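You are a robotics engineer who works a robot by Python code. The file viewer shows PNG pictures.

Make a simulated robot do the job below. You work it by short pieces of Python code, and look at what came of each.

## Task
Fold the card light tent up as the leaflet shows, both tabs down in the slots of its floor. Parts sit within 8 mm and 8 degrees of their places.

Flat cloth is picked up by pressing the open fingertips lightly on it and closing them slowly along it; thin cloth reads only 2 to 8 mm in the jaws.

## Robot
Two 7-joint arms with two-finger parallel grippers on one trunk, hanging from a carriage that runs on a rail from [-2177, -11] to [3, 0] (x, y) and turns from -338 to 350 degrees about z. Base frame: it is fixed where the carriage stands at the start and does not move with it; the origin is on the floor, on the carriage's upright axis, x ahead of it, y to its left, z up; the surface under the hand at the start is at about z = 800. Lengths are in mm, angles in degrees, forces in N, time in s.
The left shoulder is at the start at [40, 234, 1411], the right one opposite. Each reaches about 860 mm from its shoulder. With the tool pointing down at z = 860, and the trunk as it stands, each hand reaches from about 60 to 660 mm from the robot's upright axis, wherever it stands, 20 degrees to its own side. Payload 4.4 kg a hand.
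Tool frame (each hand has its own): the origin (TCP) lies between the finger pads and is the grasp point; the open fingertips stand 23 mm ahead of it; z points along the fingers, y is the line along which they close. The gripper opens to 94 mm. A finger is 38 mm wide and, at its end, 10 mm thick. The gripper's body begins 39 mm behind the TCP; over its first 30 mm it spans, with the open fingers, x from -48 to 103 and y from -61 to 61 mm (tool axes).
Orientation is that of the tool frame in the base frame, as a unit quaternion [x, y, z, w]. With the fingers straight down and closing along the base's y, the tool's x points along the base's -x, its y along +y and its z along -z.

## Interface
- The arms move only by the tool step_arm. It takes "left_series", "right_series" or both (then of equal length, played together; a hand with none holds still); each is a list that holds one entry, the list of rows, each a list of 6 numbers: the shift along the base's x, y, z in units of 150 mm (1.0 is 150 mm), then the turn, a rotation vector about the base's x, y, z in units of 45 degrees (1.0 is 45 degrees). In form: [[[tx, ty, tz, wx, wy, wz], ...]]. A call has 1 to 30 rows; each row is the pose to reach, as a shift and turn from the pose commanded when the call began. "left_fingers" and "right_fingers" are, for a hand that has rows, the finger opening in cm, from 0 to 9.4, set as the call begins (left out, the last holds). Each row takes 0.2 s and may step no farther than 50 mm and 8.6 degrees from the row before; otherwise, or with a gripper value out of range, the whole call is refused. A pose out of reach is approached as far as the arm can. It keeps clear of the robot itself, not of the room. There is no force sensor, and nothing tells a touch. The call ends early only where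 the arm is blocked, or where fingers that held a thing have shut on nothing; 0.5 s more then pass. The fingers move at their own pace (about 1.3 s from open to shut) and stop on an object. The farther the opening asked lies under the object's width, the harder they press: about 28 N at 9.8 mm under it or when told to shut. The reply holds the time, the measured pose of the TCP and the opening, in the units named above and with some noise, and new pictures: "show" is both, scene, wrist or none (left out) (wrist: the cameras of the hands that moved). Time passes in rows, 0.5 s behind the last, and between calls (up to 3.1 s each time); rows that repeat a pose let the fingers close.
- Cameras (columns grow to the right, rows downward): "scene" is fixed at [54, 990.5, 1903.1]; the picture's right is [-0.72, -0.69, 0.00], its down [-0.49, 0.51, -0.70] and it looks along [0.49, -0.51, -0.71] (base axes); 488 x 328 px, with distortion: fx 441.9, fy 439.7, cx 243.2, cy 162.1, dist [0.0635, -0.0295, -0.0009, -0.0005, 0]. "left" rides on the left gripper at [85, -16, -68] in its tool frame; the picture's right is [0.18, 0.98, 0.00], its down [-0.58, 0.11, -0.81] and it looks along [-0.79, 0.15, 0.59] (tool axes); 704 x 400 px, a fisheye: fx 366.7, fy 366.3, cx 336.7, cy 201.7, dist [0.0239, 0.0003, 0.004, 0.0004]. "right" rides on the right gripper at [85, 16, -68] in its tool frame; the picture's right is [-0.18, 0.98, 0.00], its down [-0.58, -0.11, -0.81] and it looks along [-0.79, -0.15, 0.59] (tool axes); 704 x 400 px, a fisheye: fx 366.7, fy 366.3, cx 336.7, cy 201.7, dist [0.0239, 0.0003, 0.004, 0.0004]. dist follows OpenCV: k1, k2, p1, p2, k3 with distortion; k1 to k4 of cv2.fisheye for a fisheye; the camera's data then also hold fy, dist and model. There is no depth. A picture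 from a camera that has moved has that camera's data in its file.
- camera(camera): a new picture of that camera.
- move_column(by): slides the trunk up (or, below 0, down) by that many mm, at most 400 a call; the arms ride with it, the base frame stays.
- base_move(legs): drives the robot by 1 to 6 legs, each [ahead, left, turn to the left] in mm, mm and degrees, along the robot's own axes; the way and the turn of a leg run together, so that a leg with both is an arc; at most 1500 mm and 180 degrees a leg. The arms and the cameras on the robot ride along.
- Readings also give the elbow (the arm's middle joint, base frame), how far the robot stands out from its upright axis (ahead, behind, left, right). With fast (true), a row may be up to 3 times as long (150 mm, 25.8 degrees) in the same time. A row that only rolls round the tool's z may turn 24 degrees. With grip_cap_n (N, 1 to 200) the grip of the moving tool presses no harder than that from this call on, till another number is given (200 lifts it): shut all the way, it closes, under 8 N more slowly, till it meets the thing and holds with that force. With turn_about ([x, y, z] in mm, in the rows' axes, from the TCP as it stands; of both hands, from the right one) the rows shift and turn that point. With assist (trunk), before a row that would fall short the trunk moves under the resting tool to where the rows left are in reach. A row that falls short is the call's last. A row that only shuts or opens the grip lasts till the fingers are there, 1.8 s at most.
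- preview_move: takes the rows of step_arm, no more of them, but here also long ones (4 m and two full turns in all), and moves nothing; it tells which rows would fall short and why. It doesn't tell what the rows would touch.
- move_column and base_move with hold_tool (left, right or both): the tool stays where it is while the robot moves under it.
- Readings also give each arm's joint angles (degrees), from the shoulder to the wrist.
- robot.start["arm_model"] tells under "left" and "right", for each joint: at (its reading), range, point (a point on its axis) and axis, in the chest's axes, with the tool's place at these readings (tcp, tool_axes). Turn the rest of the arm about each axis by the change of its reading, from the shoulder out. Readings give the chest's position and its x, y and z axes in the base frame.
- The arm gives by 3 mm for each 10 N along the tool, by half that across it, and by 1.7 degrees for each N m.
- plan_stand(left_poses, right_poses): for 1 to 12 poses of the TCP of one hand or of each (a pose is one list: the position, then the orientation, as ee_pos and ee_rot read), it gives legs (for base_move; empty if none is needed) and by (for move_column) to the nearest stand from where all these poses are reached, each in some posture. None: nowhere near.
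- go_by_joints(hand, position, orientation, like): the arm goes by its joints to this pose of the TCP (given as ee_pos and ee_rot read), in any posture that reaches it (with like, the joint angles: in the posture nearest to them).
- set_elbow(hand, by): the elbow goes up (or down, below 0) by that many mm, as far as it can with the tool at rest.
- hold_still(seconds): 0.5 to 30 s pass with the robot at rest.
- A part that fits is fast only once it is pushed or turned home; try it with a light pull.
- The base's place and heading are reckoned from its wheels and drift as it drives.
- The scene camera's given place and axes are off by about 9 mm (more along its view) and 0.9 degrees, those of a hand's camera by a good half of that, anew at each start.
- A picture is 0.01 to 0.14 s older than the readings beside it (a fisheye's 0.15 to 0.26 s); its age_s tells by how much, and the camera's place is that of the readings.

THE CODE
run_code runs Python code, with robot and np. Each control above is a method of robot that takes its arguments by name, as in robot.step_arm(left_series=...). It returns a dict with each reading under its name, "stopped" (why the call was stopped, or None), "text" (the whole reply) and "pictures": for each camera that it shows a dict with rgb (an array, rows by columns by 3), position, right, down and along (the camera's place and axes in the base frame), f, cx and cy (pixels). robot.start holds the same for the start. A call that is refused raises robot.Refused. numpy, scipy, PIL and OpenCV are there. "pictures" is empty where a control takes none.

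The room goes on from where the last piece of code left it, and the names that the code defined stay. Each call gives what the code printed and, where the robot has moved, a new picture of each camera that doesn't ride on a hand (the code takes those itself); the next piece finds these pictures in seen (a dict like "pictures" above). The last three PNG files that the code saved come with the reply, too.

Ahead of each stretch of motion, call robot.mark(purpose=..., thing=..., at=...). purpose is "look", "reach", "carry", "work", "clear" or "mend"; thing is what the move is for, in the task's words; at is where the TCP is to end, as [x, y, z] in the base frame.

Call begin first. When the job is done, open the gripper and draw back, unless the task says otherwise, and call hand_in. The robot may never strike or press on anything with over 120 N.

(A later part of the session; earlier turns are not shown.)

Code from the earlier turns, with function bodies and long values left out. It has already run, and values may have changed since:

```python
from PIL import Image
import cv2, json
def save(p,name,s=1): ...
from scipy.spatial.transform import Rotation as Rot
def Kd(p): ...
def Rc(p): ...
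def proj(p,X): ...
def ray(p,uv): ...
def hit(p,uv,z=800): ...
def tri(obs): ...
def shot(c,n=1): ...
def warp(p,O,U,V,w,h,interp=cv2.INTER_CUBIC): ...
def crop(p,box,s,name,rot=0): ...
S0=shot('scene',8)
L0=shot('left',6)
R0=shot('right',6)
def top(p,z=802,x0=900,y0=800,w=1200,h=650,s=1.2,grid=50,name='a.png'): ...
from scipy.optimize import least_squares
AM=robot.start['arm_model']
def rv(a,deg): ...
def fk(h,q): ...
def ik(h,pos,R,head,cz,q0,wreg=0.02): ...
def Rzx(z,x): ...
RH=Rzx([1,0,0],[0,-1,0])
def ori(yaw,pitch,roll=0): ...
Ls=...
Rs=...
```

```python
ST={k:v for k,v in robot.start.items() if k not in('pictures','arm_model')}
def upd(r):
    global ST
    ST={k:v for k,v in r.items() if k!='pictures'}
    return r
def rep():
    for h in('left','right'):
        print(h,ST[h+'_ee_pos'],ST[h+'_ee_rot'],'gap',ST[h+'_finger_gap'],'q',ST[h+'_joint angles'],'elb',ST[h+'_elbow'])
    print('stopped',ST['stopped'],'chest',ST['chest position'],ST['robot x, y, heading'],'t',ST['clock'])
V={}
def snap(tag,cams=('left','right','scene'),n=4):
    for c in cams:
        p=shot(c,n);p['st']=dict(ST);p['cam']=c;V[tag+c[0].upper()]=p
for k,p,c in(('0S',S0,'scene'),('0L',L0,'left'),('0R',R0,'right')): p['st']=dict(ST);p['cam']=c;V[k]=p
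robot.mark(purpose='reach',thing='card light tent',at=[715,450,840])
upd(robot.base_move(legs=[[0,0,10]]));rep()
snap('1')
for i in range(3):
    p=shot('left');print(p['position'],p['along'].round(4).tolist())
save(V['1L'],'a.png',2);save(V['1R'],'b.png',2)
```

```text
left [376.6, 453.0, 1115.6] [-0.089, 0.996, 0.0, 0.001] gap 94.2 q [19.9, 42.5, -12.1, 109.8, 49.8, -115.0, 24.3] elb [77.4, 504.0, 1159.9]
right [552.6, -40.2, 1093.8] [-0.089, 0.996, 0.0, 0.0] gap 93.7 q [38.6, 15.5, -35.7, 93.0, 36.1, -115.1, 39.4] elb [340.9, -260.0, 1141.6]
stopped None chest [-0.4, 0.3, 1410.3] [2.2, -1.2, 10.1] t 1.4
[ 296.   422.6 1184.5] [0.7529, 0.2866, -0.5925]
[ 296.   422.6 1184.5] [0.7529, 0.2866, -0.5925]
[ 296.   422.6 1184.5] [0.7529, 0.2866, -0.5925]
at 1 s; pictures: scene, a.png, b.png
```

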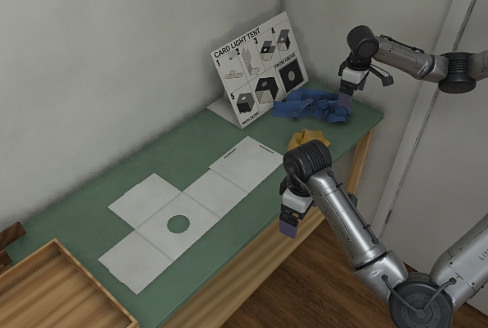

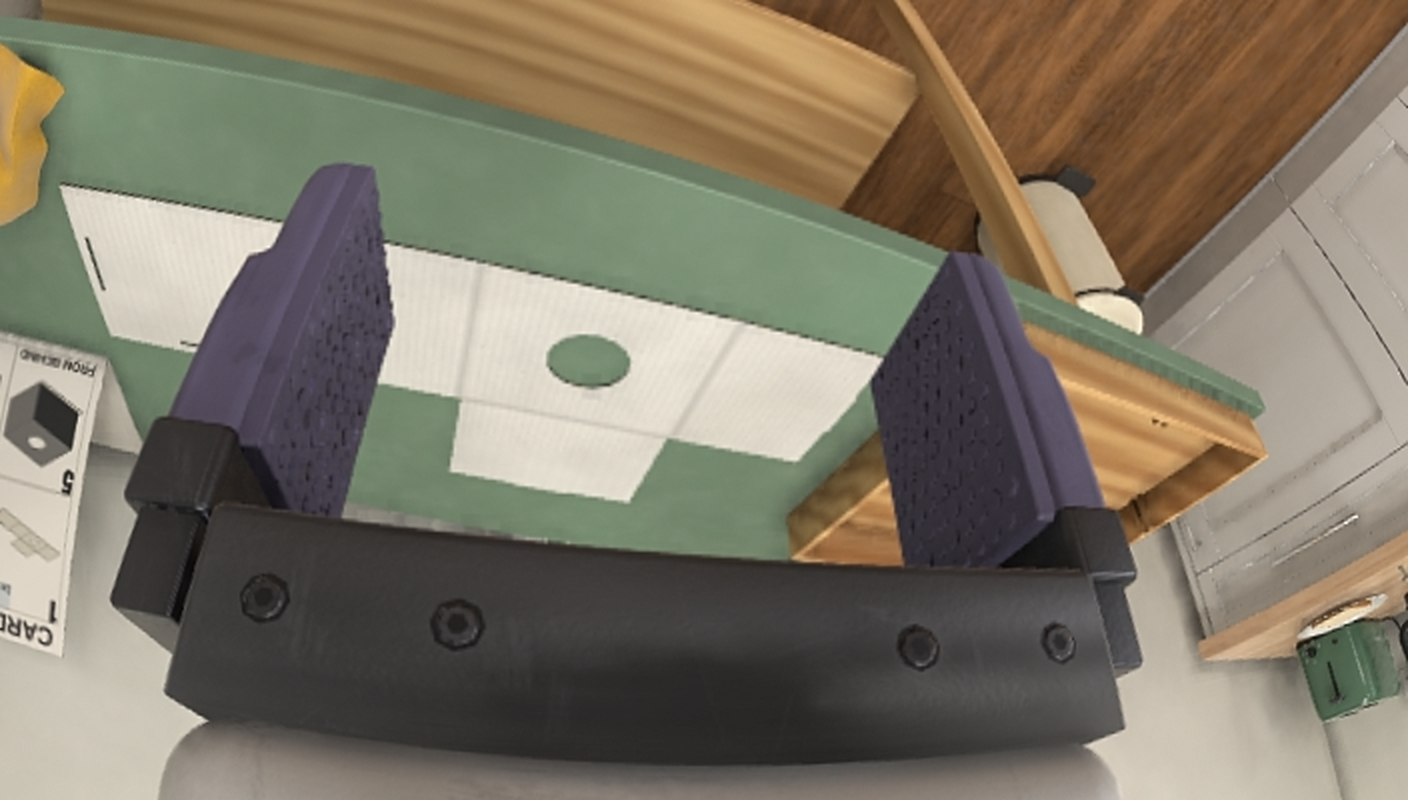

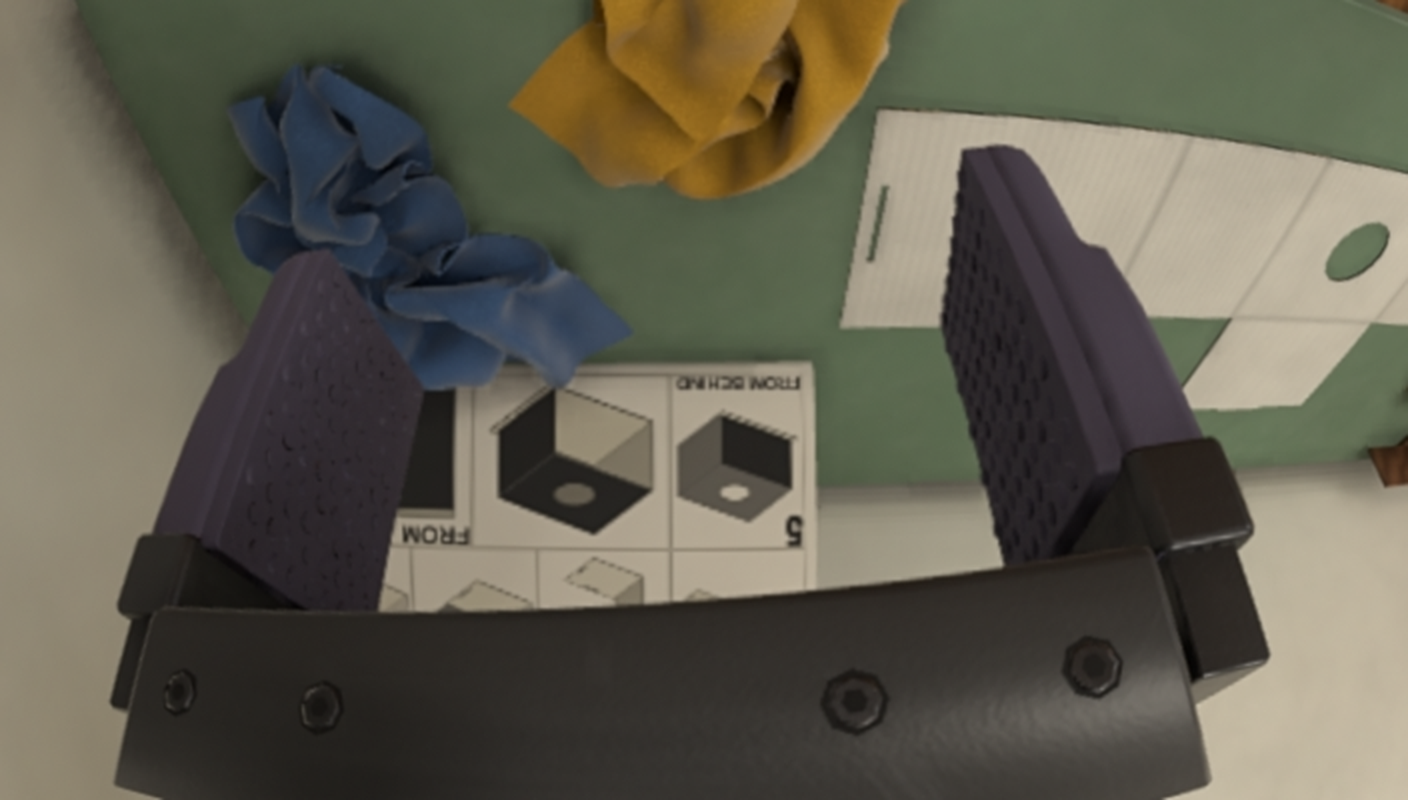

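```python
from scipy.spatial.transform import Slerp
def meas(h,st=None):
    st=st or ST
    return np.array(st[h+'_ee_pos'],float),Rot.from_quat(st[h+'_ee_rot']).as_matrix()
CMD={h:meas(h) for h in('left','right')}
def ang(Ra,Rb): return np.degrees(np.linalg.norm(Rot.from_matrix(Ra@Rb.T).as_rotvec()))
def lerp(a,b,t):
    w=Rot.from_matrix(b[1]@a[1].T).as_rotvec()
    return (np.array(a[0],float)*(1-t)+np.array(b[0],float)*t,Rot.from_rotvec(w*t).as_matrix()@a[1])
def ease(n):
    t=np.arange(1,n+1)/n; return 0.5*t+0.5*(3*t*t-2*t**3)
def line(a,b,n): return [lerp(a,b,t) for t in ease(n)]
def bez(ctrl,n):
    out=[]
    for t in ease(n):
        c=list(ctrl)
        while len(c)>1: c=[lerp(c[i],c[i+1],t) for i in range(len(c)-1)]
        out.append(c[0])
    return out
def rows(h,path):
    p0,R0_=CMD[h];out=[];prev=CMD[h]
    for p,R in path:
        assert np.linalg.norm(np.array(p)-prev[0])<49.5 and ang(R,prev[1])<8.55,(np.linalg.norm(np.array(p)-prev[0]),ang(R,prev[1]))
        out.append(list(map(float,np.r_[(np.array(p)-p0)/150,np.degrees(Rot.from_matrix(R@R0_.T).as_rotvec())/45])));prev=(np.array(p),R)
    return [out]
LOG=[]
def go(left=None,right=None,lf=None,rf=None,**kw):
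    a=dict(kw)
    if left: a['left_series']=rows('left',left)
    if right: a['right_series']=rows('right',right)
    if lf is not None: a['left_fingers']=lf
    if rf is not None: a['right_fingers']=rf
    r=upd(robot.step_arm(**a))
    for h,pth in(('left',left),('right',right)):
        if pth: CMD[h]=(np.array(pth[-1][0],float),pth[-1][1])
    LOG.append((dict(CMD),dict(ST)))
    err()
    if r['stopped']: print(r['text'])
    return r
def err():
    for h in('left','right'):
        p,R=meas(h)
        print(h,'at',p,'d',p-CMD[h][0],'dr',np.degrees(Rot.from_matrix(R@CMD[h][1].T).as_rotvec()),'gap',ST[h+'_finger_gap'],'q',ST[h+'_joint angles'],'elb',ST[h+'_elbow'])
    print('stopped',ST['stopped'],'chest',ST['chest position'],'t',ST['clock'])
def prev(left=None,right=None):
    a={}
    if left: a['left_series']=rows('left',left)
    if right: a['right_series']=rows('right',right)
    print(robot.preview_move(**a)['text'])
gl=(np.array([665,440,1115.]),ori(15,45));gr=(np.array([675,130,1110.]),ori(25,45))
print(ang(gl[1],CMD['left'][1]),ang(gr[1],CMD['right'][1]))
pl=line(CMD['left'],gl,17);pr=line(CMD['right'],gr,17)
prev(pl,pr)
```

```text
102.52853706541178 111.36471886349358
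every row is in reach
at 1 s; pictures: scene
```

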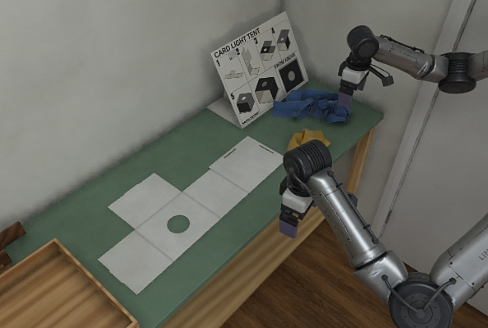

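```python
robot.mark(purpose='reach',thing='card light tent',at=[715,450,840])
go(pl,pr,3.0,3.0);snap('2')
def column(by,**kw):
    z0=ST['chest position'][2]
    upd(robot.move_column(by=by,**kw))
    ht=kw.get('hold_tool')
    for h in CMD:
        if ht not in(h,'both'): CMD[h]=(CMD[h][0]+[0,0,by],CMD[h][1])
    err()
column(-200);snap('3')
save(V['3L'],'a.png',2);save(V['3R'],'b.png',2)
Image.fromarray(np.vstack([V['2L']['rgb'],V['2R']['rgb']])).save('c.png')
```

```text
left at [ 665.9  441.8 1115.2] d [0.9 1.8 0.2] dr [-0.07  0.02  0.02] gap 29.7 q [40.4, 12.8, -7.7, 69.6, 9.8, -64.1, 98.0] elb [237.1, 361.3, 1154.1]
right at [ 674.8  129.8 1110.3] d [-0.2 -0.2  0.3] dr [ 0.09 -0.2  -0.14] gap 29.8 q [61.8, 11.1, -74.5, 71.2, 26.8, -57.6, -37.9] elb [414.9, -206.6, 1242.8]
stopped None chest [0.0, 1.3, 1411.4] t 5.3
left at [665.9 440.8 914.6] d [ 0.9  0.8 -0.4] dr [-0.19 -0.15 -0.05] gap 29.7 q [40.5, 13.3, -8.4, 69.8, 10.3, -64.3, 98.5] elb [240.1, 363.5, 951.0]
right at [675.1 130.6 911.7] d [0.1 0.6 1.7] dr [ 0.17 -0.07 -0.2 ] gap 29.8 q [62.4, 11.3, -75.2, 71.4, 27.4, -57.6, -37.3] elb [417.7, -207.2, 1045.8]
stopped None chest [-0.1, 0.1, 1210.1] t 8.2
at 8 s; pictures: scene, a.png, b.png, c.png
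```

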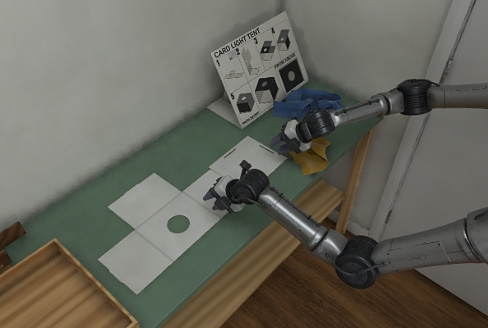

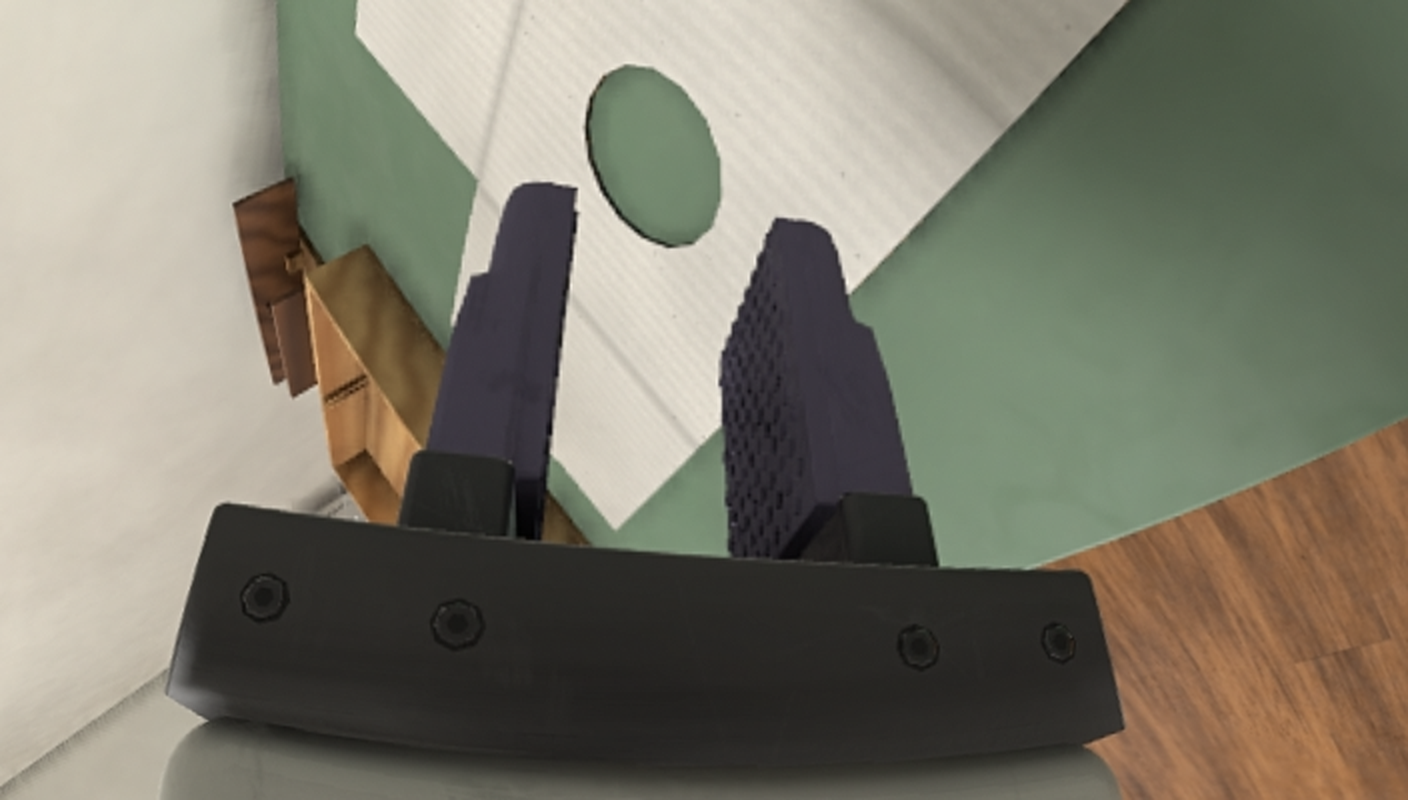

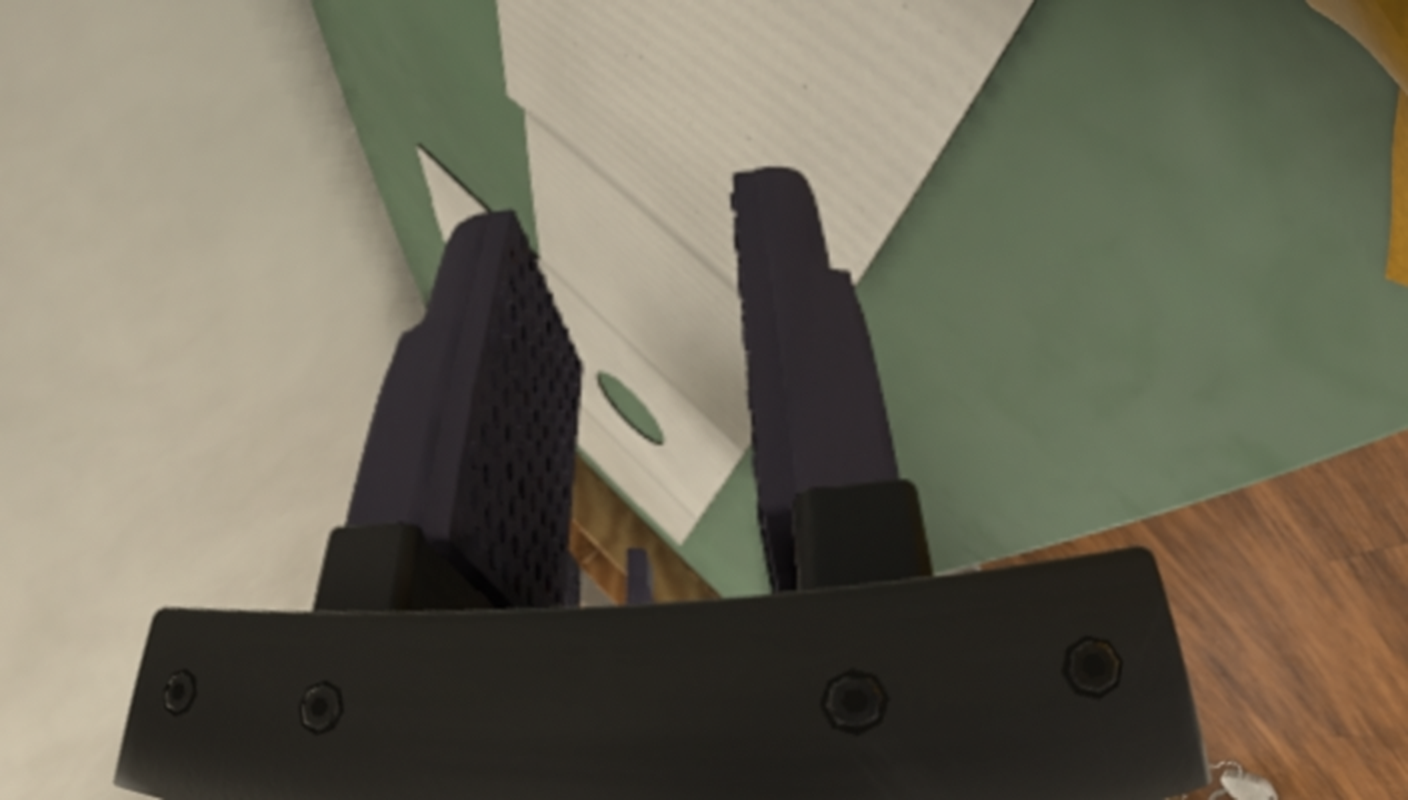

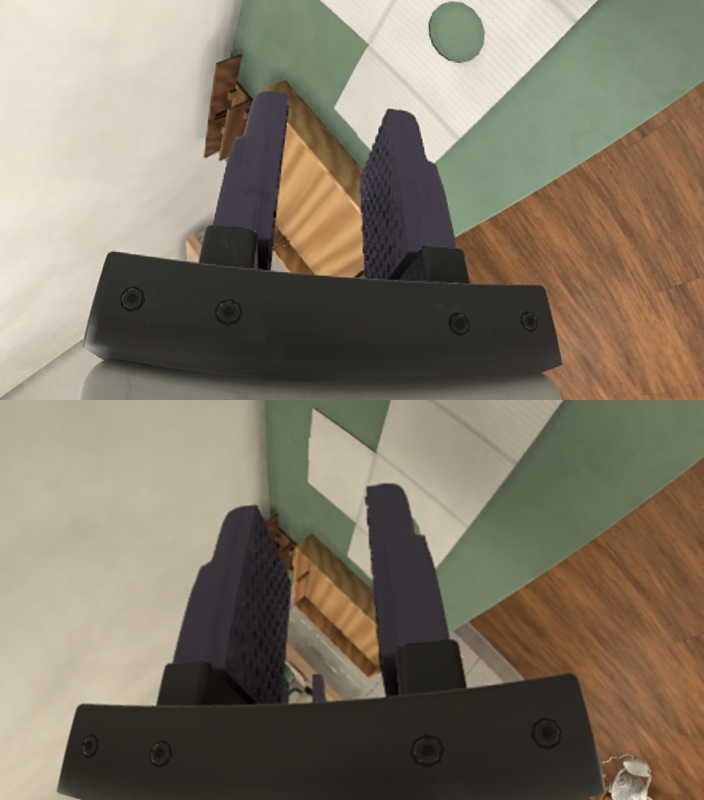

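```python
from scipy.ndimage import map_coordinates
def orth(M):
    u,_,vt=np.linalg.svd(M);return u@vt
MOUNT={}
for h in('left','right'):
    ts=[];Rs_=[]
    for k,p in V.items():
        if p['cam']==h:
            e,R=meas(h,p['st']);ts.append(R.T@(p['position']-e));Rs_.append(R.T@Rc(p).T)
    print(h,np.array(ts))
    MOUNT[h]=(np.array([85,-16 if h=='left' else 16,-68.]),orth(np.mean(Rs_,0)))
CAL={'left':np.zeros(6),'right':np.zeros(6),'scene':np.zeros(6)}
def rvv(w): return cv2.Rodrigues(np.radians(np.array(w,float)))[0]
def cam(p,cal=None,dv=None):
    cal=cal or CAL;c=cal[p['cam']];q=dict(p)
    if dv is None: dv=p.get('dv',np.zeros(6))
    if p['cam']=='scene':
        pos=V['0S']['position']+c[:3];R=rvv(c[3:])@orth(Rc(V['0S']).T)
    else:
        h=p['cam'];t,Rm=MOUNT[h]
        if 'ee' not in p:
            R2=orth(Rc(p).T)@Rm.T;e2=p['position']-R2@t
            p['ee']=lerp(meas(h,p['st']),(e2,R2),0.5)
        e,Re=p['ee'];Re=rvv(dv[3:])@Re;e=e+dv[:3]
        pos=e+Re@(t+c[:3]);R=Re@rvv(c[3:])@Rm
    q['position']=pos;q['right'],q['down'],q['along']=R.T
    return q
G=dict(x=671,y=290,z=802,yaw=2.2,Wf=213,H1=135,W=198,H2=133,D=170,Df=183,b0=3,b1=3,Hb=134,hu=234,hv=85,hr=34,tab=2.5,su=-200,sv=172)
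def c2w(g,P):
    P=np.atleast_2d(np.array(P,float))
    return P@rv([0,0,1],g['yaw']).T+[g['x'],g['y'],g['z']]
def feats(g):
    a=g['H1'];b=a+g['W'];c=b+g['H2'];D=g['D']
    return dict(fFR=(0,-g['Wf']),fBR=(g['Df'],-g['Wf']),fBL=(g['Df'],0),bR0=(D,a+g['b0']),bR1=(D+g['Hb'],a+g['b0']),bL1=(D+g['Hb'],b-g['b1']),bL0=(D,b-g['b1']),wB=(D,c),wF=(0,c),c0=(0,0),c1=(0,a),c2=(0,b),hole=(g['hv'],g['hu']))
obs={'0S':(3,dict(fBR=(744,408),fBL=(627,502),bR0=(548,574),bR1=(464,519),bL1=(324,622),bL0=(404,688),wB=(293,778),wF=(412,883),hole=(535,672))),
'0L':(2,dict(fFR=(187,187),fBL=(477,368),bR0=(641,374),bR1=(627,458),bL1=(819,472),wF=(1087,284),hole=(782,316))),
'0R':(2,dict(fFR=(1080,94),fBL=(1270,278),bR0=(1387,258),bR1=(1332,352))),
'1L':(2,dict(fFR=(61,185),fBR=(111,335),bR0=(459,401),bR1=(451,471),bL1=(630,502),bL0=(667,438),wB=(795,461),hole=(588,361))),
'1R':(2,dict(fFR=(878,111),fBR=(841,327),bR0=(1232,318),bL1=(1303,405),bL0=(1369,324),hole=(1358,252))),
'2L':(1,dict(bL0=(367,44),wB=(335,108),hole=(457,32))),
'2R':(1,dict(bR1=(313,9),bL1=(308,76),bR0=(375,52),wB=(348,156))),
'3L':(2,dict(bL1=(356,35),bL0=(477,179),wF=(618,529))),
'3R':(2,dict(fBL=(507,95),bR1=(417,146),wF=(681,544)))}
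def bundle(resf,views,gkeys,loss='soft_l1',fs=1.0):
    hv=[k for k in views if V[k]['cam']!='scene']
    def un(x):
        g=dict(G);g.update(zip(gkeys,x[:len(gkeys)]));i=len(gkeys)
        cal={c:x[i+6*j:i+6*j+6] for j,c in enumerate(('left','right','scene'))};i+=18
        dv={k:x[i+6*j:i+6*j+6] for j,k in enumerate(hv)}
        return g,cal,dv
    x0=np.r_[[G[k] for k in gkeys],CAL['left'],CAL['right'],CAL['scene'],np.concatenate([V[k].get('dv',np.zeros(6)) for k in hv])]
    def f(x):
        g,cal,dv=un(x);r=[resf(g,k,cam(V[k],cal,dv.get(k))) for k in views]
        r+=[cal[h]/[3,3,3,.35,.35,.35] for h in('left','right')]+[cal['scene']/[8,8,8,.6,.6,.6]]
        r+=[dv[k]/([2,2,.6,.1,.1,.25] if k[0]=='0' else [.6,.6,.6,.1,.1,.1]) for k in hv]
        return np.concatenate(r)
    s=least_squares(f,x0,x_scale='jac',loss=loss,f_scale=fs)
    g,cal,dv=un(s.x);sd=np.sqrt(np.diag(np.linalg.pinv(s.jac.T@s.jac)))
    G.update(g);CAL.update(cal)
    for k in hv: V[k]['dv']=dv[k]
    print({k:(round(G[k],2),round(sd[i],2)) for i,k in enumerate(gkeys)});print(CAL,sd[len(gkeys):len(gkeys)+12]);print({k:round(float(np.std(resf(G,k,cam(V[k])))),2) for k in views})
def rp(g,k,c):
    s,o=obs[k];F=feats(g)
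    return (proj(c,c2w(g,[[*F[n],0] for n in o]))-((np.array(list(o.values()))+.5)/s-.5)).ravel()/0.7
bundle(rp,list(obs),['x','y','z','yaw','Wf','H1','W','H2','D','Df','Hb','hu','hv'],fs=2)
print({k:V[k].get('dv') for k in obs})
```

```text
left [[ 84.67 -16.17 -66.8 ]
 [ 84.58 -15.64 -69.07]
 [ 85.86 -16.16 -68.25]
 [ 84.32 -16.66 -69.5 ]]
right [[ 87.1   15.7  -68.9 ]
 [ 86.2   16.14 -69.  ]
 [ 85.76  17.58 -68.96]
 [ 86.22  16.81 -68.91]]
{'x': (np.float64(671.1), np.float64(1.07)), 'y': (np.float64(286.11), np.float64(1.7)), 'z': (np.float64(807.56), np.float64(2.57)), 'yaw': (np.float64(2.41), np.float64(0.15)), 'Wf': (np.float64(209.65), np.float64(1.21)), 'H1': (np.float64(134.85), np.float64(1.05)), 'W': (np.float64(200.96), np.float64(0.95)), 'H2': (np.float64(131.12), np.float64(1.11)), 'D': (np.float64(169.95), np.float64(0.96)), 'Df': (np.float64(180.35), np.float64(1.07)), 'Hb': (np.float64(131.37), np.float64(0.86)), 'hu': (np.float64(234.97), np.float64(1.18)), 'hv': (np.float64(83.14), np.float64(0.94))}
{'left': array([ 3.4 ,  2.43, -5.01, -0.12,  0.16, -0.23]), 'right': array([-5.7 ,  3.59,  1.84,  0.07, -0.15, -0.13]), 'scene': array([-2.89, -3.34, -1.05,  0.1 ,  0.2 , -1.2 ])} [1.62 1.84 2.65 0.15 0.16 0.16 1.66 1.74 2.54 0.13 0.18 0.14]
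{'0S': 0.44, '0L': 0.51, '0R': 0.78, '1L': 0.63, '1R': 0.62, '2L': 1.22, '2R': 3.21, '3L': 0.52, '3R': 0.43}
{'0S': None, '0L': array([ 0.01,  0.98,  0.16, -0.01, -0.05,  0.14]), '0R': array([ 0.61, -0.87, -0.04, -0.03,  0.01, -0.06]), '1L': array([-0.03,  0.02,  0.03,  0.  ,  0.01,  0.02]), '1R': array([ 0.04,  0.06, -0.01, -0.01,  0.01,  0.03]), '2L': array([ 0.44, -0.42, -0.23, -0.09, -0.04, -0.13]), '2R': array([ 0.06,  0.04,  0.07,  0.02, -0.01, -0.01]), '3L': array([-0.37,  0.32,  0.21,  0.06,  0.05,  0.05]), '3R': array([-0.18, -0.02, -0.19,  0.  ,  0.06,  0.03])}
at 8 s; pictures: none, as the robot has not moved
```

```python
G.update(tv0=56,tv1=114,tu0=206,tu1=264,th=2.5)
def edges(g):
    a=g['H1'];b=a+g['W'];c=b+g['H2'];D=g['D'];Wf=g['Wf'];Df=g['Df'];e=D+g['Hb']
    # name:(axis const (0:v,1:u), value, from, to, outward sign)
    return dict(front=(0,0,-Wf,c,-1),fR=(1,-Wf,0,Df,-1),fB=(0,Df,-Wf,0,1),w1B=(0,D,3,a,1),bR=(1,a+g['b0'],D,e,-1),bE0=(0,e,a+3,g['tu0'],1),bT=(0,e+g['tab'],g['tu0'],g['tu1'],1),bE1=(0,e,g['tu1'],b-3,1),bL=(1,b-g['b1'],D,e,1),w2B=(0,D,b,c,1),wE0=(1,c,0,g['tv0'],1),wT=(1,c+g['tab'],g['tv0'],g['tv1'],1),wE1=(1,c,g['tv1'],D,1),
      k0=(1,0,0,D,0),k1=(1,a,0,D,0),k2=(1,b,0,D,0),k3=(0,g['K3'],a,b,0))
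G['K3']=170
def ept(g,n,t,off=0):
    t=np.array(t,float)
    if n=='hole': 
        r=g['hr']-off;return np.c_[g['hv']+r*np.cos(t),g['hu']+r*np.sin(t),0*t]
    ax,val,_,_,sg=edges(g)[n];P=np.zeros((len(t),3));P[:,ax]=val+off*(sg or 1);P[:,1-ax]=t;return P
def samp(im,uv): return np.stack([map_coordinates(im[...,i],[uv[:,1],uv[:,0]],order=1,mode='nearest') for i in range(3)],1)
def detect(k,g,rng=3.0):
    c=cam(V[k]);im=V[k]['flt'];Hh,Ww=im.shape[:2];out={}
    for n in list(edges(g))+['hole']:
        ts=np.linspace(0,2*np.pi,30,endpoint=False) if n=='hole' else np.arange(edges(g)[n][2]+7,edges(g)[n][3]-6,7.)
        u0=proj(c,c2w(g,ept(g,n,ts)));u1=proj(c,c2w(g,ept(g,n,ts+(.01 if n=='hole' else .5))));u2=proj(c,c2w(g,ept(g,n,ts,1)))
        T=u1-u0;N=np.c_[-T[:,1],T[:,0]];N/=np.linalg.norm(N,axis=1)[:,None];N*=np.sign(((u2-u0)*N).sum(1))[:,None]
        L=[]
        for t,u,nn in zip(ts,u0,N):
            if not(7<u[0]<Ww-8 and 7<u[1]<Hh-8): continue
            s=np.arange(-rng-3,rng+3.01,.25);tt=np.array([nn[1],-nn[0]])
            pr=np.mean([samp(im,u+s[:,None]*nn+tt*j) for j in(-1,0,1)],0);y=pr[:,0]
            ins=pr[:4].mean(0);outs=pr[-4:].mean(0)
            white=lambda v:v[0]>115 and abs(v[0]-v[1])<18 and v[0]-v[2]<40 and v[0]>v[1]-6
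            if not white(ins): continue
            if n[0]=='k':
                if not white(outs): continue
                d=np.linspace(y[:4].mean(),y[-4:].mean(),len(y))-y
                if d.max()<5 or d.max()>45: continue
                w=np.clip(d-.5*d.max(),0,None);s0=(w*s).sum()/w.sum()
            else:
                if not(outs[1]>outs[0]+5 and outs[1]>outs[2]+5): continue
                lo=min(y.min(),outs[0]);mid=(ins[0]+lo)/2;i=np.argmax(y<mid)
                if i==0: continue
                s0=s[i-1]+.25*(y[i-1]-mid)/(y[i-1]-y[i])
            if abs(s0)<rng: L.append([t,*(u+s0*nn),*nn])
        if len(L)>1: out[n]=np.array(L)
    return out
def re(g,k,c):
    return np.concatenate([((proj(c,c2w(g,ept(g,n,L[:,0])))-L[:,1:3])*L[:,3:5]).sum(1)/(1.2 if n[0]=='k' else .7) for n,L in E[k].items()])
gk=['x','y','z','yaw','Wf','H1','W','H2','D','Df','Hb','hu','hv','hr','b0','b1','tab','K3']
for it in range(2):
    E={k:detect(k,G) for k in obs};print({k:sum(len(L) for L in E[k].values()) for k in E})
    bundle(re,list(obs),gk,fs=2)
def mosaic(items,s,name):
    ims=[np.array(Image.fromarray(V[k]['rgb']).crop(b).resize(((b[2]-b[0])*s,(b[3]-b[1])*s),Image.BICUBIC)) for k,b in items]
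    Image.fromarray((255*(np.hstack(ims)/255)**.7).astype(np.uint8)).save(name)
mosaic([('1L',(110,70,210,270)),('1L',(425,70,545,270)),('3L',(220,70,450,270))],4,'a.png')
mosaic([('1R',(100,70,220,270)),('1R',(460,70,560,270)),('3R',(200,70,430,270))],4,'b.png')
```

```text
{'0S': 357, '0L': 285, '0R': 120, '1L': 310, '1R': 251, '2L': 136, '2R': 184, '3L': 126, '3R': 173}
{'x': (np.float64(670.27), np.float64(0.81)), 'y': (np.float64(286.83), np.float64(1.2)), 'z': (np.float64(807.58), np.float64(2.5)), 'yaw': (np.float64(2.25), np.float64(0.09)), 'Wf': (np.float64(212.14), np.float64(0.44)), 'H1': (np.float64(134.26), np.float64(0.35)), 'W': (np.float64(200.96), np.float64(0.48)), 'H2': (np.float64(133.38), np.float64(0.45)), 'D': (np.float64(170.12), np.float64(0.34)), 'Df': (np.float64(181.82), np.float64(0.44)), 'Hb': (np.float64(133.39), np.float64(0.41)), 'hu': (np.float64(234.89), np.float64(0.44)), 'hv': (np.float64(85.04), np.float64(0.21)), 'hr': (np.float64(34.34), np.float64(0.1)), 'b0': (np.float64(3.05), np.float64(0.29)), 'b1': (np.float64(3.24), np.float64(0.33)), 'tab': (np.float64(2.91), np.float64(0.33)), 'K3': (np.float64(169.07), np.float64(0.4))}
{'left': array([ 4.61, -0.04, -4.91, -0.38,  0.1 , -0.36]), 'right': array([-5.53,  0.81,  4.75, -0.18, -0.28, -0.24]), 'scene': array([ 1.96,  8.52,  5.92, -0.18,  0.5 , -1.57])} [1.03 1.23 2.43 0.07 0.08 0.1  1.05 1.14 2.48 0.07 0.08 0.09]
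{'0S': 0.83, '0L': 0.25, '0R': 0.26, '1L': 0.2, '1R': 0.18, '2L': 0.23, '2R': 0.17, '3L': 0.29, '3R': 0.31}
{'0S': 357, '0L': 289, '0R': 120, '1L': 316, '1R': 255, '2L': 137, '2R': 198, '3L': 136, '3R': 187}
{'x': (np.float64(670.4), np.float64(0.8)), 'y': (np.float64(287.0), np.float64(1.19)), 'z': (np.float64(807.19), np.float64(2.48)), 'yaw': (np.float64(2.26), np.float64(0.08)), 'Wf': (np.float64(212.21), np.float64(0.43)), 'H1': (np.float64(134.47), np.float64(0.34)), 'W': (np.float64(200.88), np.float64(0.47)), 'H2': (np.float64(133.55), np.float64(0.45)), 'D': (np.float64(170.26), np.float64(0.34)), 'Df': (np.float64(182.16), np.float64(0.44)), 'Hb': (np.float64(133.52), np.float64(0.4)), 'hu': (np.float64(234.93), np.float64(0.43)), 'hv': (np.float64(85.11), np.float64(0.21)), 'hr': (np.float64(34.39), np.float64(0.1)), 'b0': (np.float64(2.95), np.float64(0.28)), 'b1': (np.float64(3.18), np.float64(0.33)), 'tab': (np.float64(2.84), np.float64(0.33)), 'K3': (np.float64(169.18), np.float64(0.4))}
{'left': array([ 4.68,  0.09, -4.61, -0.37,  0.08, -0.37]), 'right': array([-5.47,  0.83,  4.79, -0.18, -0.28, -0.24]), 'scene': array([ 2.97,  7.98,  8.21, -0.11,  0.57, -1.59])} [1.02 1.22 2.4  0.07 0.08 0.1  1.03 1.13 2.46 0.07 0.08 0.09]
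{'0S': 0.64, '0L': 0.25, '0R': 0.2, '1L': 0.21, '1R': 0.17, '2L': 0.22, '2R': 0.18, '3L': 0.24, '3R': 0.28}
at 8 s; pictures: a.png, b.png
```

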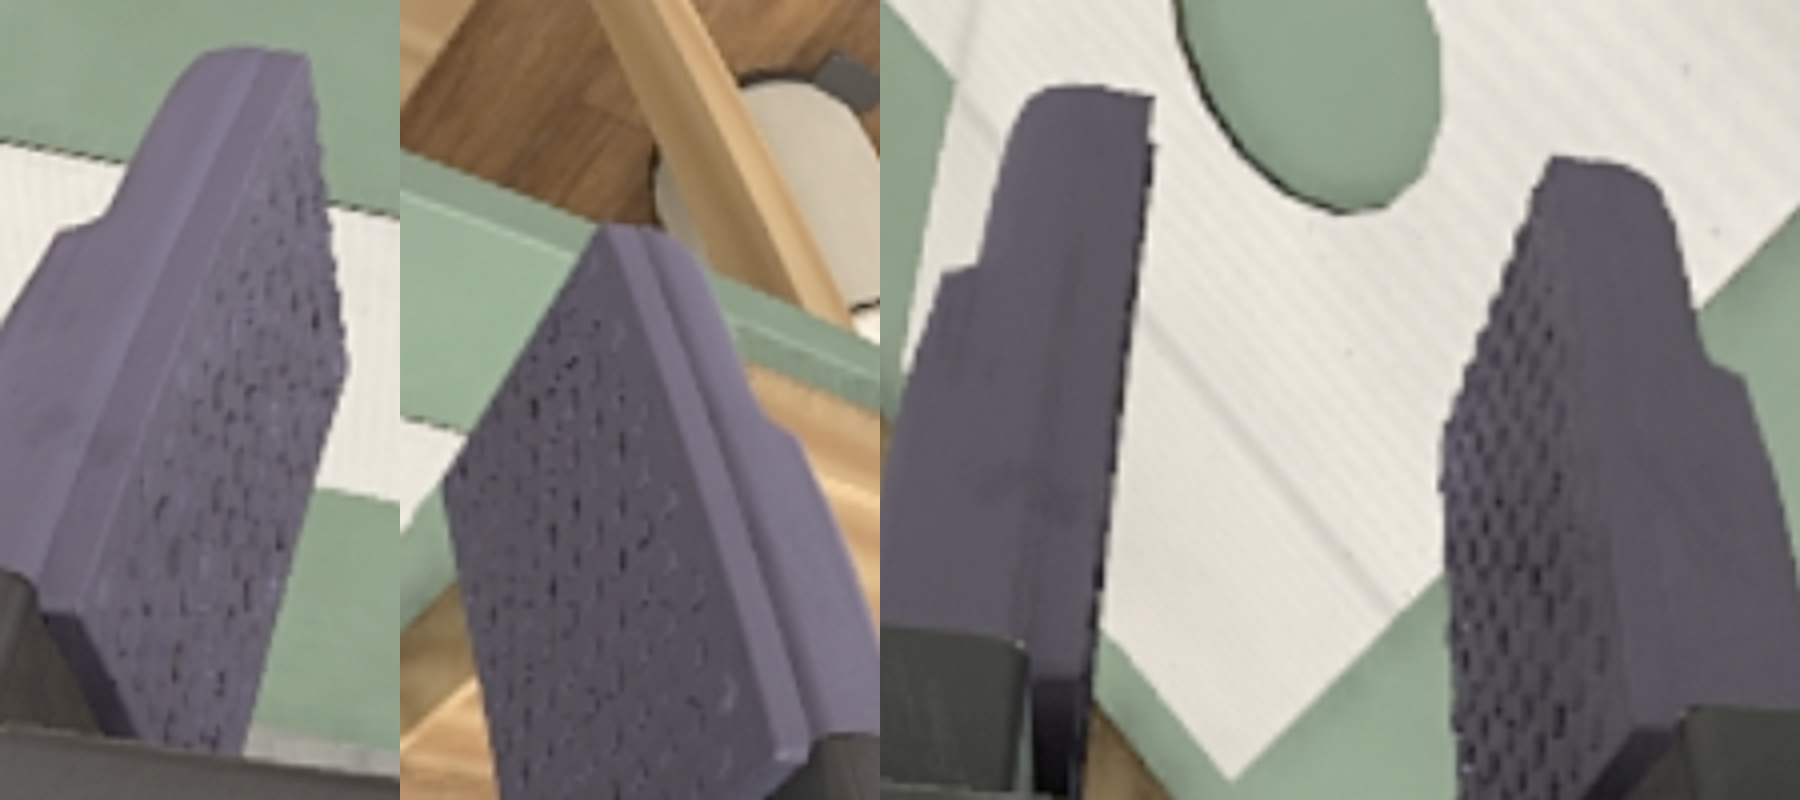

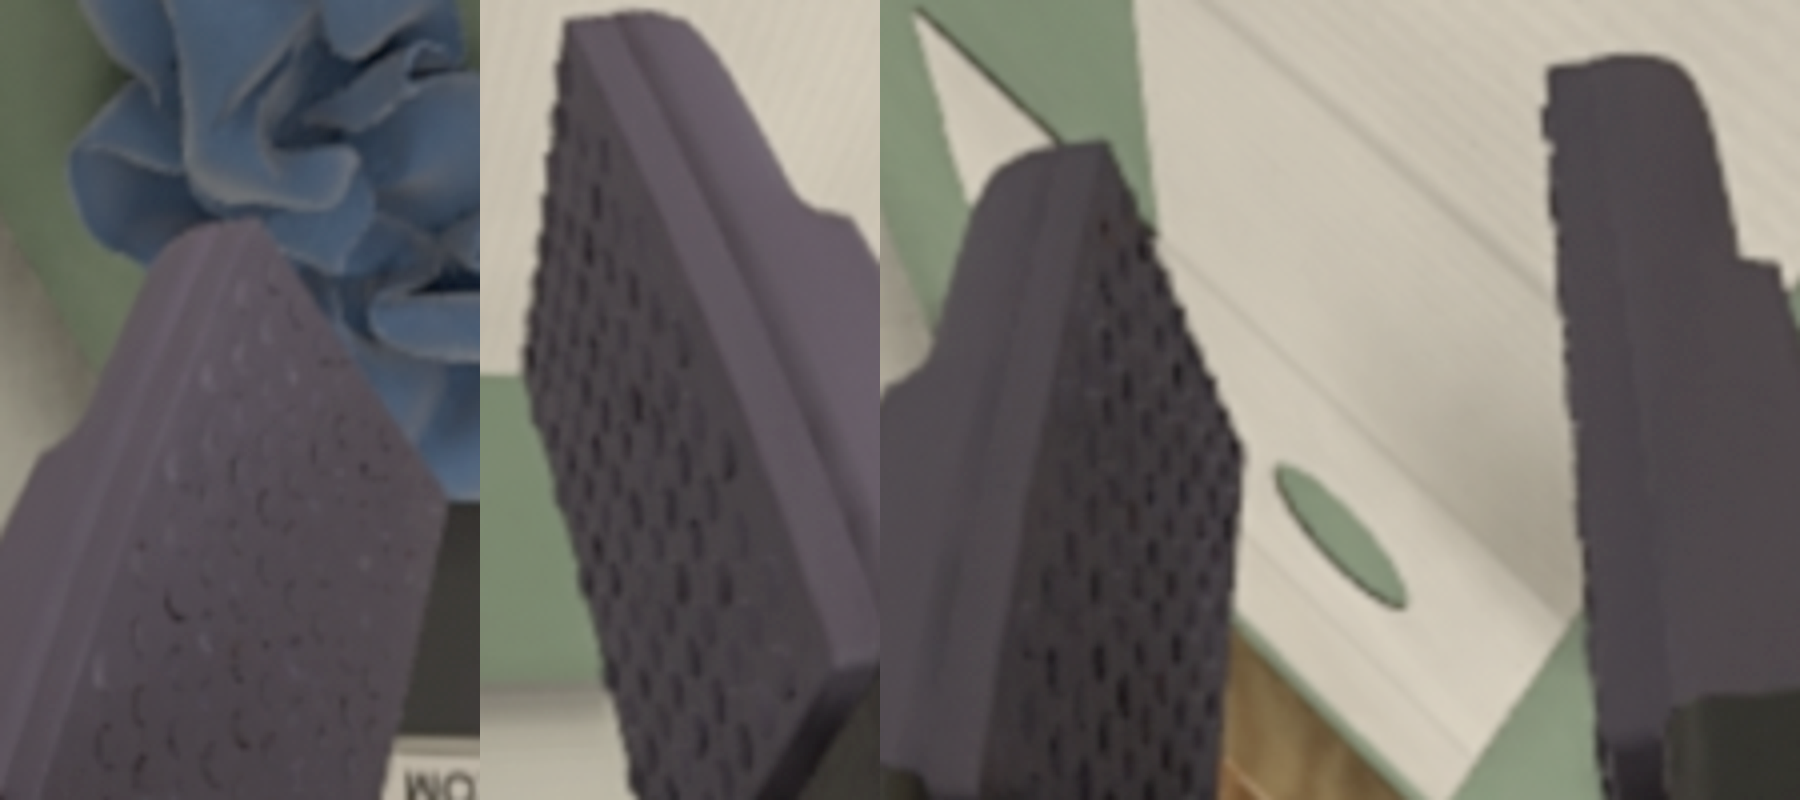

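```python
G.update(fw=19,fz=22.5,fb=-22,fo=0.2,sx=25,sy1=48,sy2=25,sz1=-50,sz2=-50)
FO={'left':[(94.2,-1,'n',186.5,83),(94.2,-1,'f',196.3,160.8),(94.2,-1,'b',129,222.5),(94.2,1,'n',475.3,125.5),(94.2,1,'f',435.3,190.8),(94.2,1,'b',519.5,258.3),(29.7,-1,'n',288,93.5),(29.7,1,'n',387.3,108.5),(29.7,1,'f',360.3,178.3),(29.7,-1,'b',272.5,239),(29.7,1,'b',408.3,251.5)],
'right':[(93.7,-1,'n',164,124),(93.7,-1,'f',211.5,195),(93.7,1,'n',481,74.3),(93.7,1,'f',470.8,163.3),(93.7,1,'b',548.3,236.5),(29.8,-1,'n',256.8,105),(29.8,-1,'f',290.3,182),(29.8,1,'n',366.5,86.5),(29.8,1,'b',382.5,254)]}
SC={'left':np.array([(264,597),(457,623),(918,647),(1058,642)])/2-.5,'right':np.array([(180,692),(321,707),(855,702),(1093,666)])/2-.5}
def toolcam(h,cal):
    q=dict(V['0'+h[0].upper()]);t,Rm=MOUNT[h];q['position']=t+cal[h][:3];q['right'],q['down'],q['along']=(rvv(cal[h][3:])@Rm).T;return q
def rfing(g,cal):
    r=[]
    for h in FO:
        c=toolcam(h,cal)
        X=[[-g['fw'] if k=='f' else g['fw'],s*(gap/2+g['fo']),g['fb'] if k=='b' else g['fz']] for gap,s,k,u,v in FO[h]]
        w=np.array([[1,3] if o[2]=='f' else ([1.5,1.5] if o[2]=='b' else [.8,.8]) for o in FO[h]])
        r.append(((proj(c,X)-np.array([o[3:] for o in FO[h]]))/w).ravel())
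        X=[[g['sx'],-g['sy1'],g['sz1']],[g['sx'],-g['sy2'],g['sz2']],[g['sx'],g['sy2'],g['sz2']],[g['sx'],g['sy1'],g['sz1']]]
        r.append((proj(c,X)-SC[h]).ravel())
    r.append([(g['fw']-19)/.5,(g['fz']-22.6)/.6,g['fo']/.5])
    return np.concatenate(r)
def bundle(resf,views,gkeys,loss='soft_l1',fs=2.0):
    hv=[k for k in views if V[k]['cam']!='scene']
    def un(x):
        g=dict(G);g.update(zip(gkeys,x[:len(gkeys)]));i=len(gkeys)
        cal={c:x[i+6*j:i+6*j+6] for j,c in enumerate(('left','right','scene'))};i+=18
        dv={k:x[i+6*j:i+6*j+6] for j,k in enumerate(hv)}
        return g,cal,dv
    x0=np.r_[[G[k] for k in gkeys],CAL['left'],CAL['right'],CAL['scene'],np.concatenate([V[k].get('dv',np.zeros(6)) for k in hv])]
    def f(x):
        g,cal,dv=un(x);r=[resf(g,k,cam(V[k],cal,dv.get(k))) for k in views]+[rfing(g,cal)]
        r+=[cal[h]/[4,4,4,.35,.35,.35] for h in('left','right')]+[cal['scene']/[10,10,10,.8,.8,.8]]
        r+=[dv[k]/([2,2,.6,.1,.1,.25] if k[0]=='0' else [.6,.6,.6,.1,.1,.1]) for k in hv]
        return np.concatenate(r)
    s=least_squares(f,x0,x_scale='jac',loss=loss,f_scale=fs)
    g,cal,dv=un(s.x);sd=np.sqrt(np.diag(np.linalg.pinv(s.jac.T@s.jac)))
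    G.update(g);CAL.update(cal)
    for k in hv: V[k]['dv']=dv[k]
    print(' '.join('%s=%.2f(%.2f)'%(k,G[k],sd[i]) for i,k in enumerate(gkeys)));print(CAL,sd[len(gkeys):len(gkeys)+12]);print({k:round(float(np.std(resf(G,k,cam(V[k])))),2) for k in views})
fk_=['fw','fz','fb','fo','sx','sy1','sy2','sz1','sz2']
E={k:detect(k,G) for k in obs}
bundle(re,list(obs),gk+fk_)
print(rfing(G,CAL));print({k:V[k].get('dv') for k in obs})
zt=G['z']-3
top(cam(V['0L']),z=zt,x0=900,y0=900,w=1000,h=400,s=1.6,name='a.png')
top(cam(V['1L']),z=zt,x0=900,y0=900,w=1000,h=400,s=1.6,name='b.png')
print('edge',hit(cam(V['3L']),(600,253),zt),hit(cam(V['3R']),(600,250),zt),'cloth tip',tri([(cam(V['0L']),(93.5,38)),(cam(V['3R']),(692.5,138.5))]))
def ctop(k,v0,u0,w,h,s,g=None,dz=0):
    g=g or G;Rz=rv([0,0,1],g['yaw'])
    return warp(cam(V[k]),c2w(g,[v0,u0,dz])[0],Rz@[0,-1/s,0],Rz@[-1/s,0,0],int(w*s),int(h*s))
Image.fromarray(np.hstack([ctop('0R',200,-50,170,170,4),ctop('1R',200,-170,50,170,4),ctop('0L',200,-170,50,170,4),ctop('1L',200,-170,50,170,4)])).save('c.png')
```

```text
x=671.60(0.46) y=288.66(0.51) z=803.56(0.75) yaw=2.21(0.07) Wf=212.28(0.40) H1=134.55(0.33) W=200.95(0.44) H2=133.63(0.44) D=170.36(0.30) Df=182.29(0.39) Hb=133.59(0.38) hu=235.05(0.39) hv=85.17(0.19) hr=34.41(0.10) b0=2.95(0.28) b1=3.14(0.33) tab=2.84(0.33) K3=169.29(0.36) fw=18.46(0.21) fz=22.40(0.51) fb=-28.82(0.56) fo=0.97(0.13) sx=26.02(0.43) sy1=39.57(0.30) sy2=21.71(0.18) sz1=-48.60(0.58) sz2=-48.63(0.58)
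{'left': array([ 3.03,  1.14, -0.96, -0.36,  0.09, -0.36]), 'right': array([-6.32,  2.38,  8.15, -0.18, -0.25, -0.19]), 'scene': array([ 5.44, 10.14,  6.88, -0.08,  0.65, -1.63])} [0.37 0.17 0.61 0.06 0.07 0.08 0.34 0.17 0.59 0.06 0.07 0.07]
{'0S': 0.59, '0L': 0.25, '0R': 0.2, '1L': 0.2, '1R': 0.17, '2L': 0.22, '2R': 0.22, '3L': 0.23, '3R': 0.28}
[-0.35  0.49 -0.22  0.41  0.3  -0.11  0.06 -0.05 -0.15 -0.23 -0.4  -0.05  0.1   0.27 -0.02 -0.06 -0.42  0.76 -1.86 -0.11 -0.3  -0.24  0.33 -0.05
  0.39  0.38  0.22 -0.45  0.16 -0.34 -0.29 -0.07  0.31 -0.54 -0.18  0.28 -0.61 -0.29 -0.75 -0.4  -0.67 -1.12  0.7   0.36  0.2  -0.21 -0.26  1.25
  0.13 -0.14  0.21  0.16  0.34 -0.11  0.29  0.38 -1.07 -0.34  1.95]
{'0S': None, '0L': array([-0.67,  0.45,  0.66,  0.06, -0.07,  0.12]), '0R': array([ 0.12,  0.04, -0.04, -0.01,  0.  , -0.11]), '1L': array([-0.38, -0.17,  0.32, -0.05, -0.04,  0.03]), '1R': array([ 0.2 ,  0.21,  0.02, -0.03, -0.08, -0.03]), '2L': array([ 0.37, -0.35, -0.65, -0.08,  0.01, -0.35]), '2R': array([ 0.82,  0.37, -0.04, -0.06, -0.03,  0.01]), '3L': array([-0.44, -0.15, -0.28, -0.01,  0.06,  0.06]), '3R': array([-0.45,  0.01, -0.01, -0.03,  0.08,  0.05])}
edge [554.31 444.26 800.56] [555.58 187.9  800.56] cloth tip (array([590.92, 101.03, 800.74]), [0.19540873349495416, 0.19540873349521817])
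at 8 s; pictures: a.png, b.png, c.png
```

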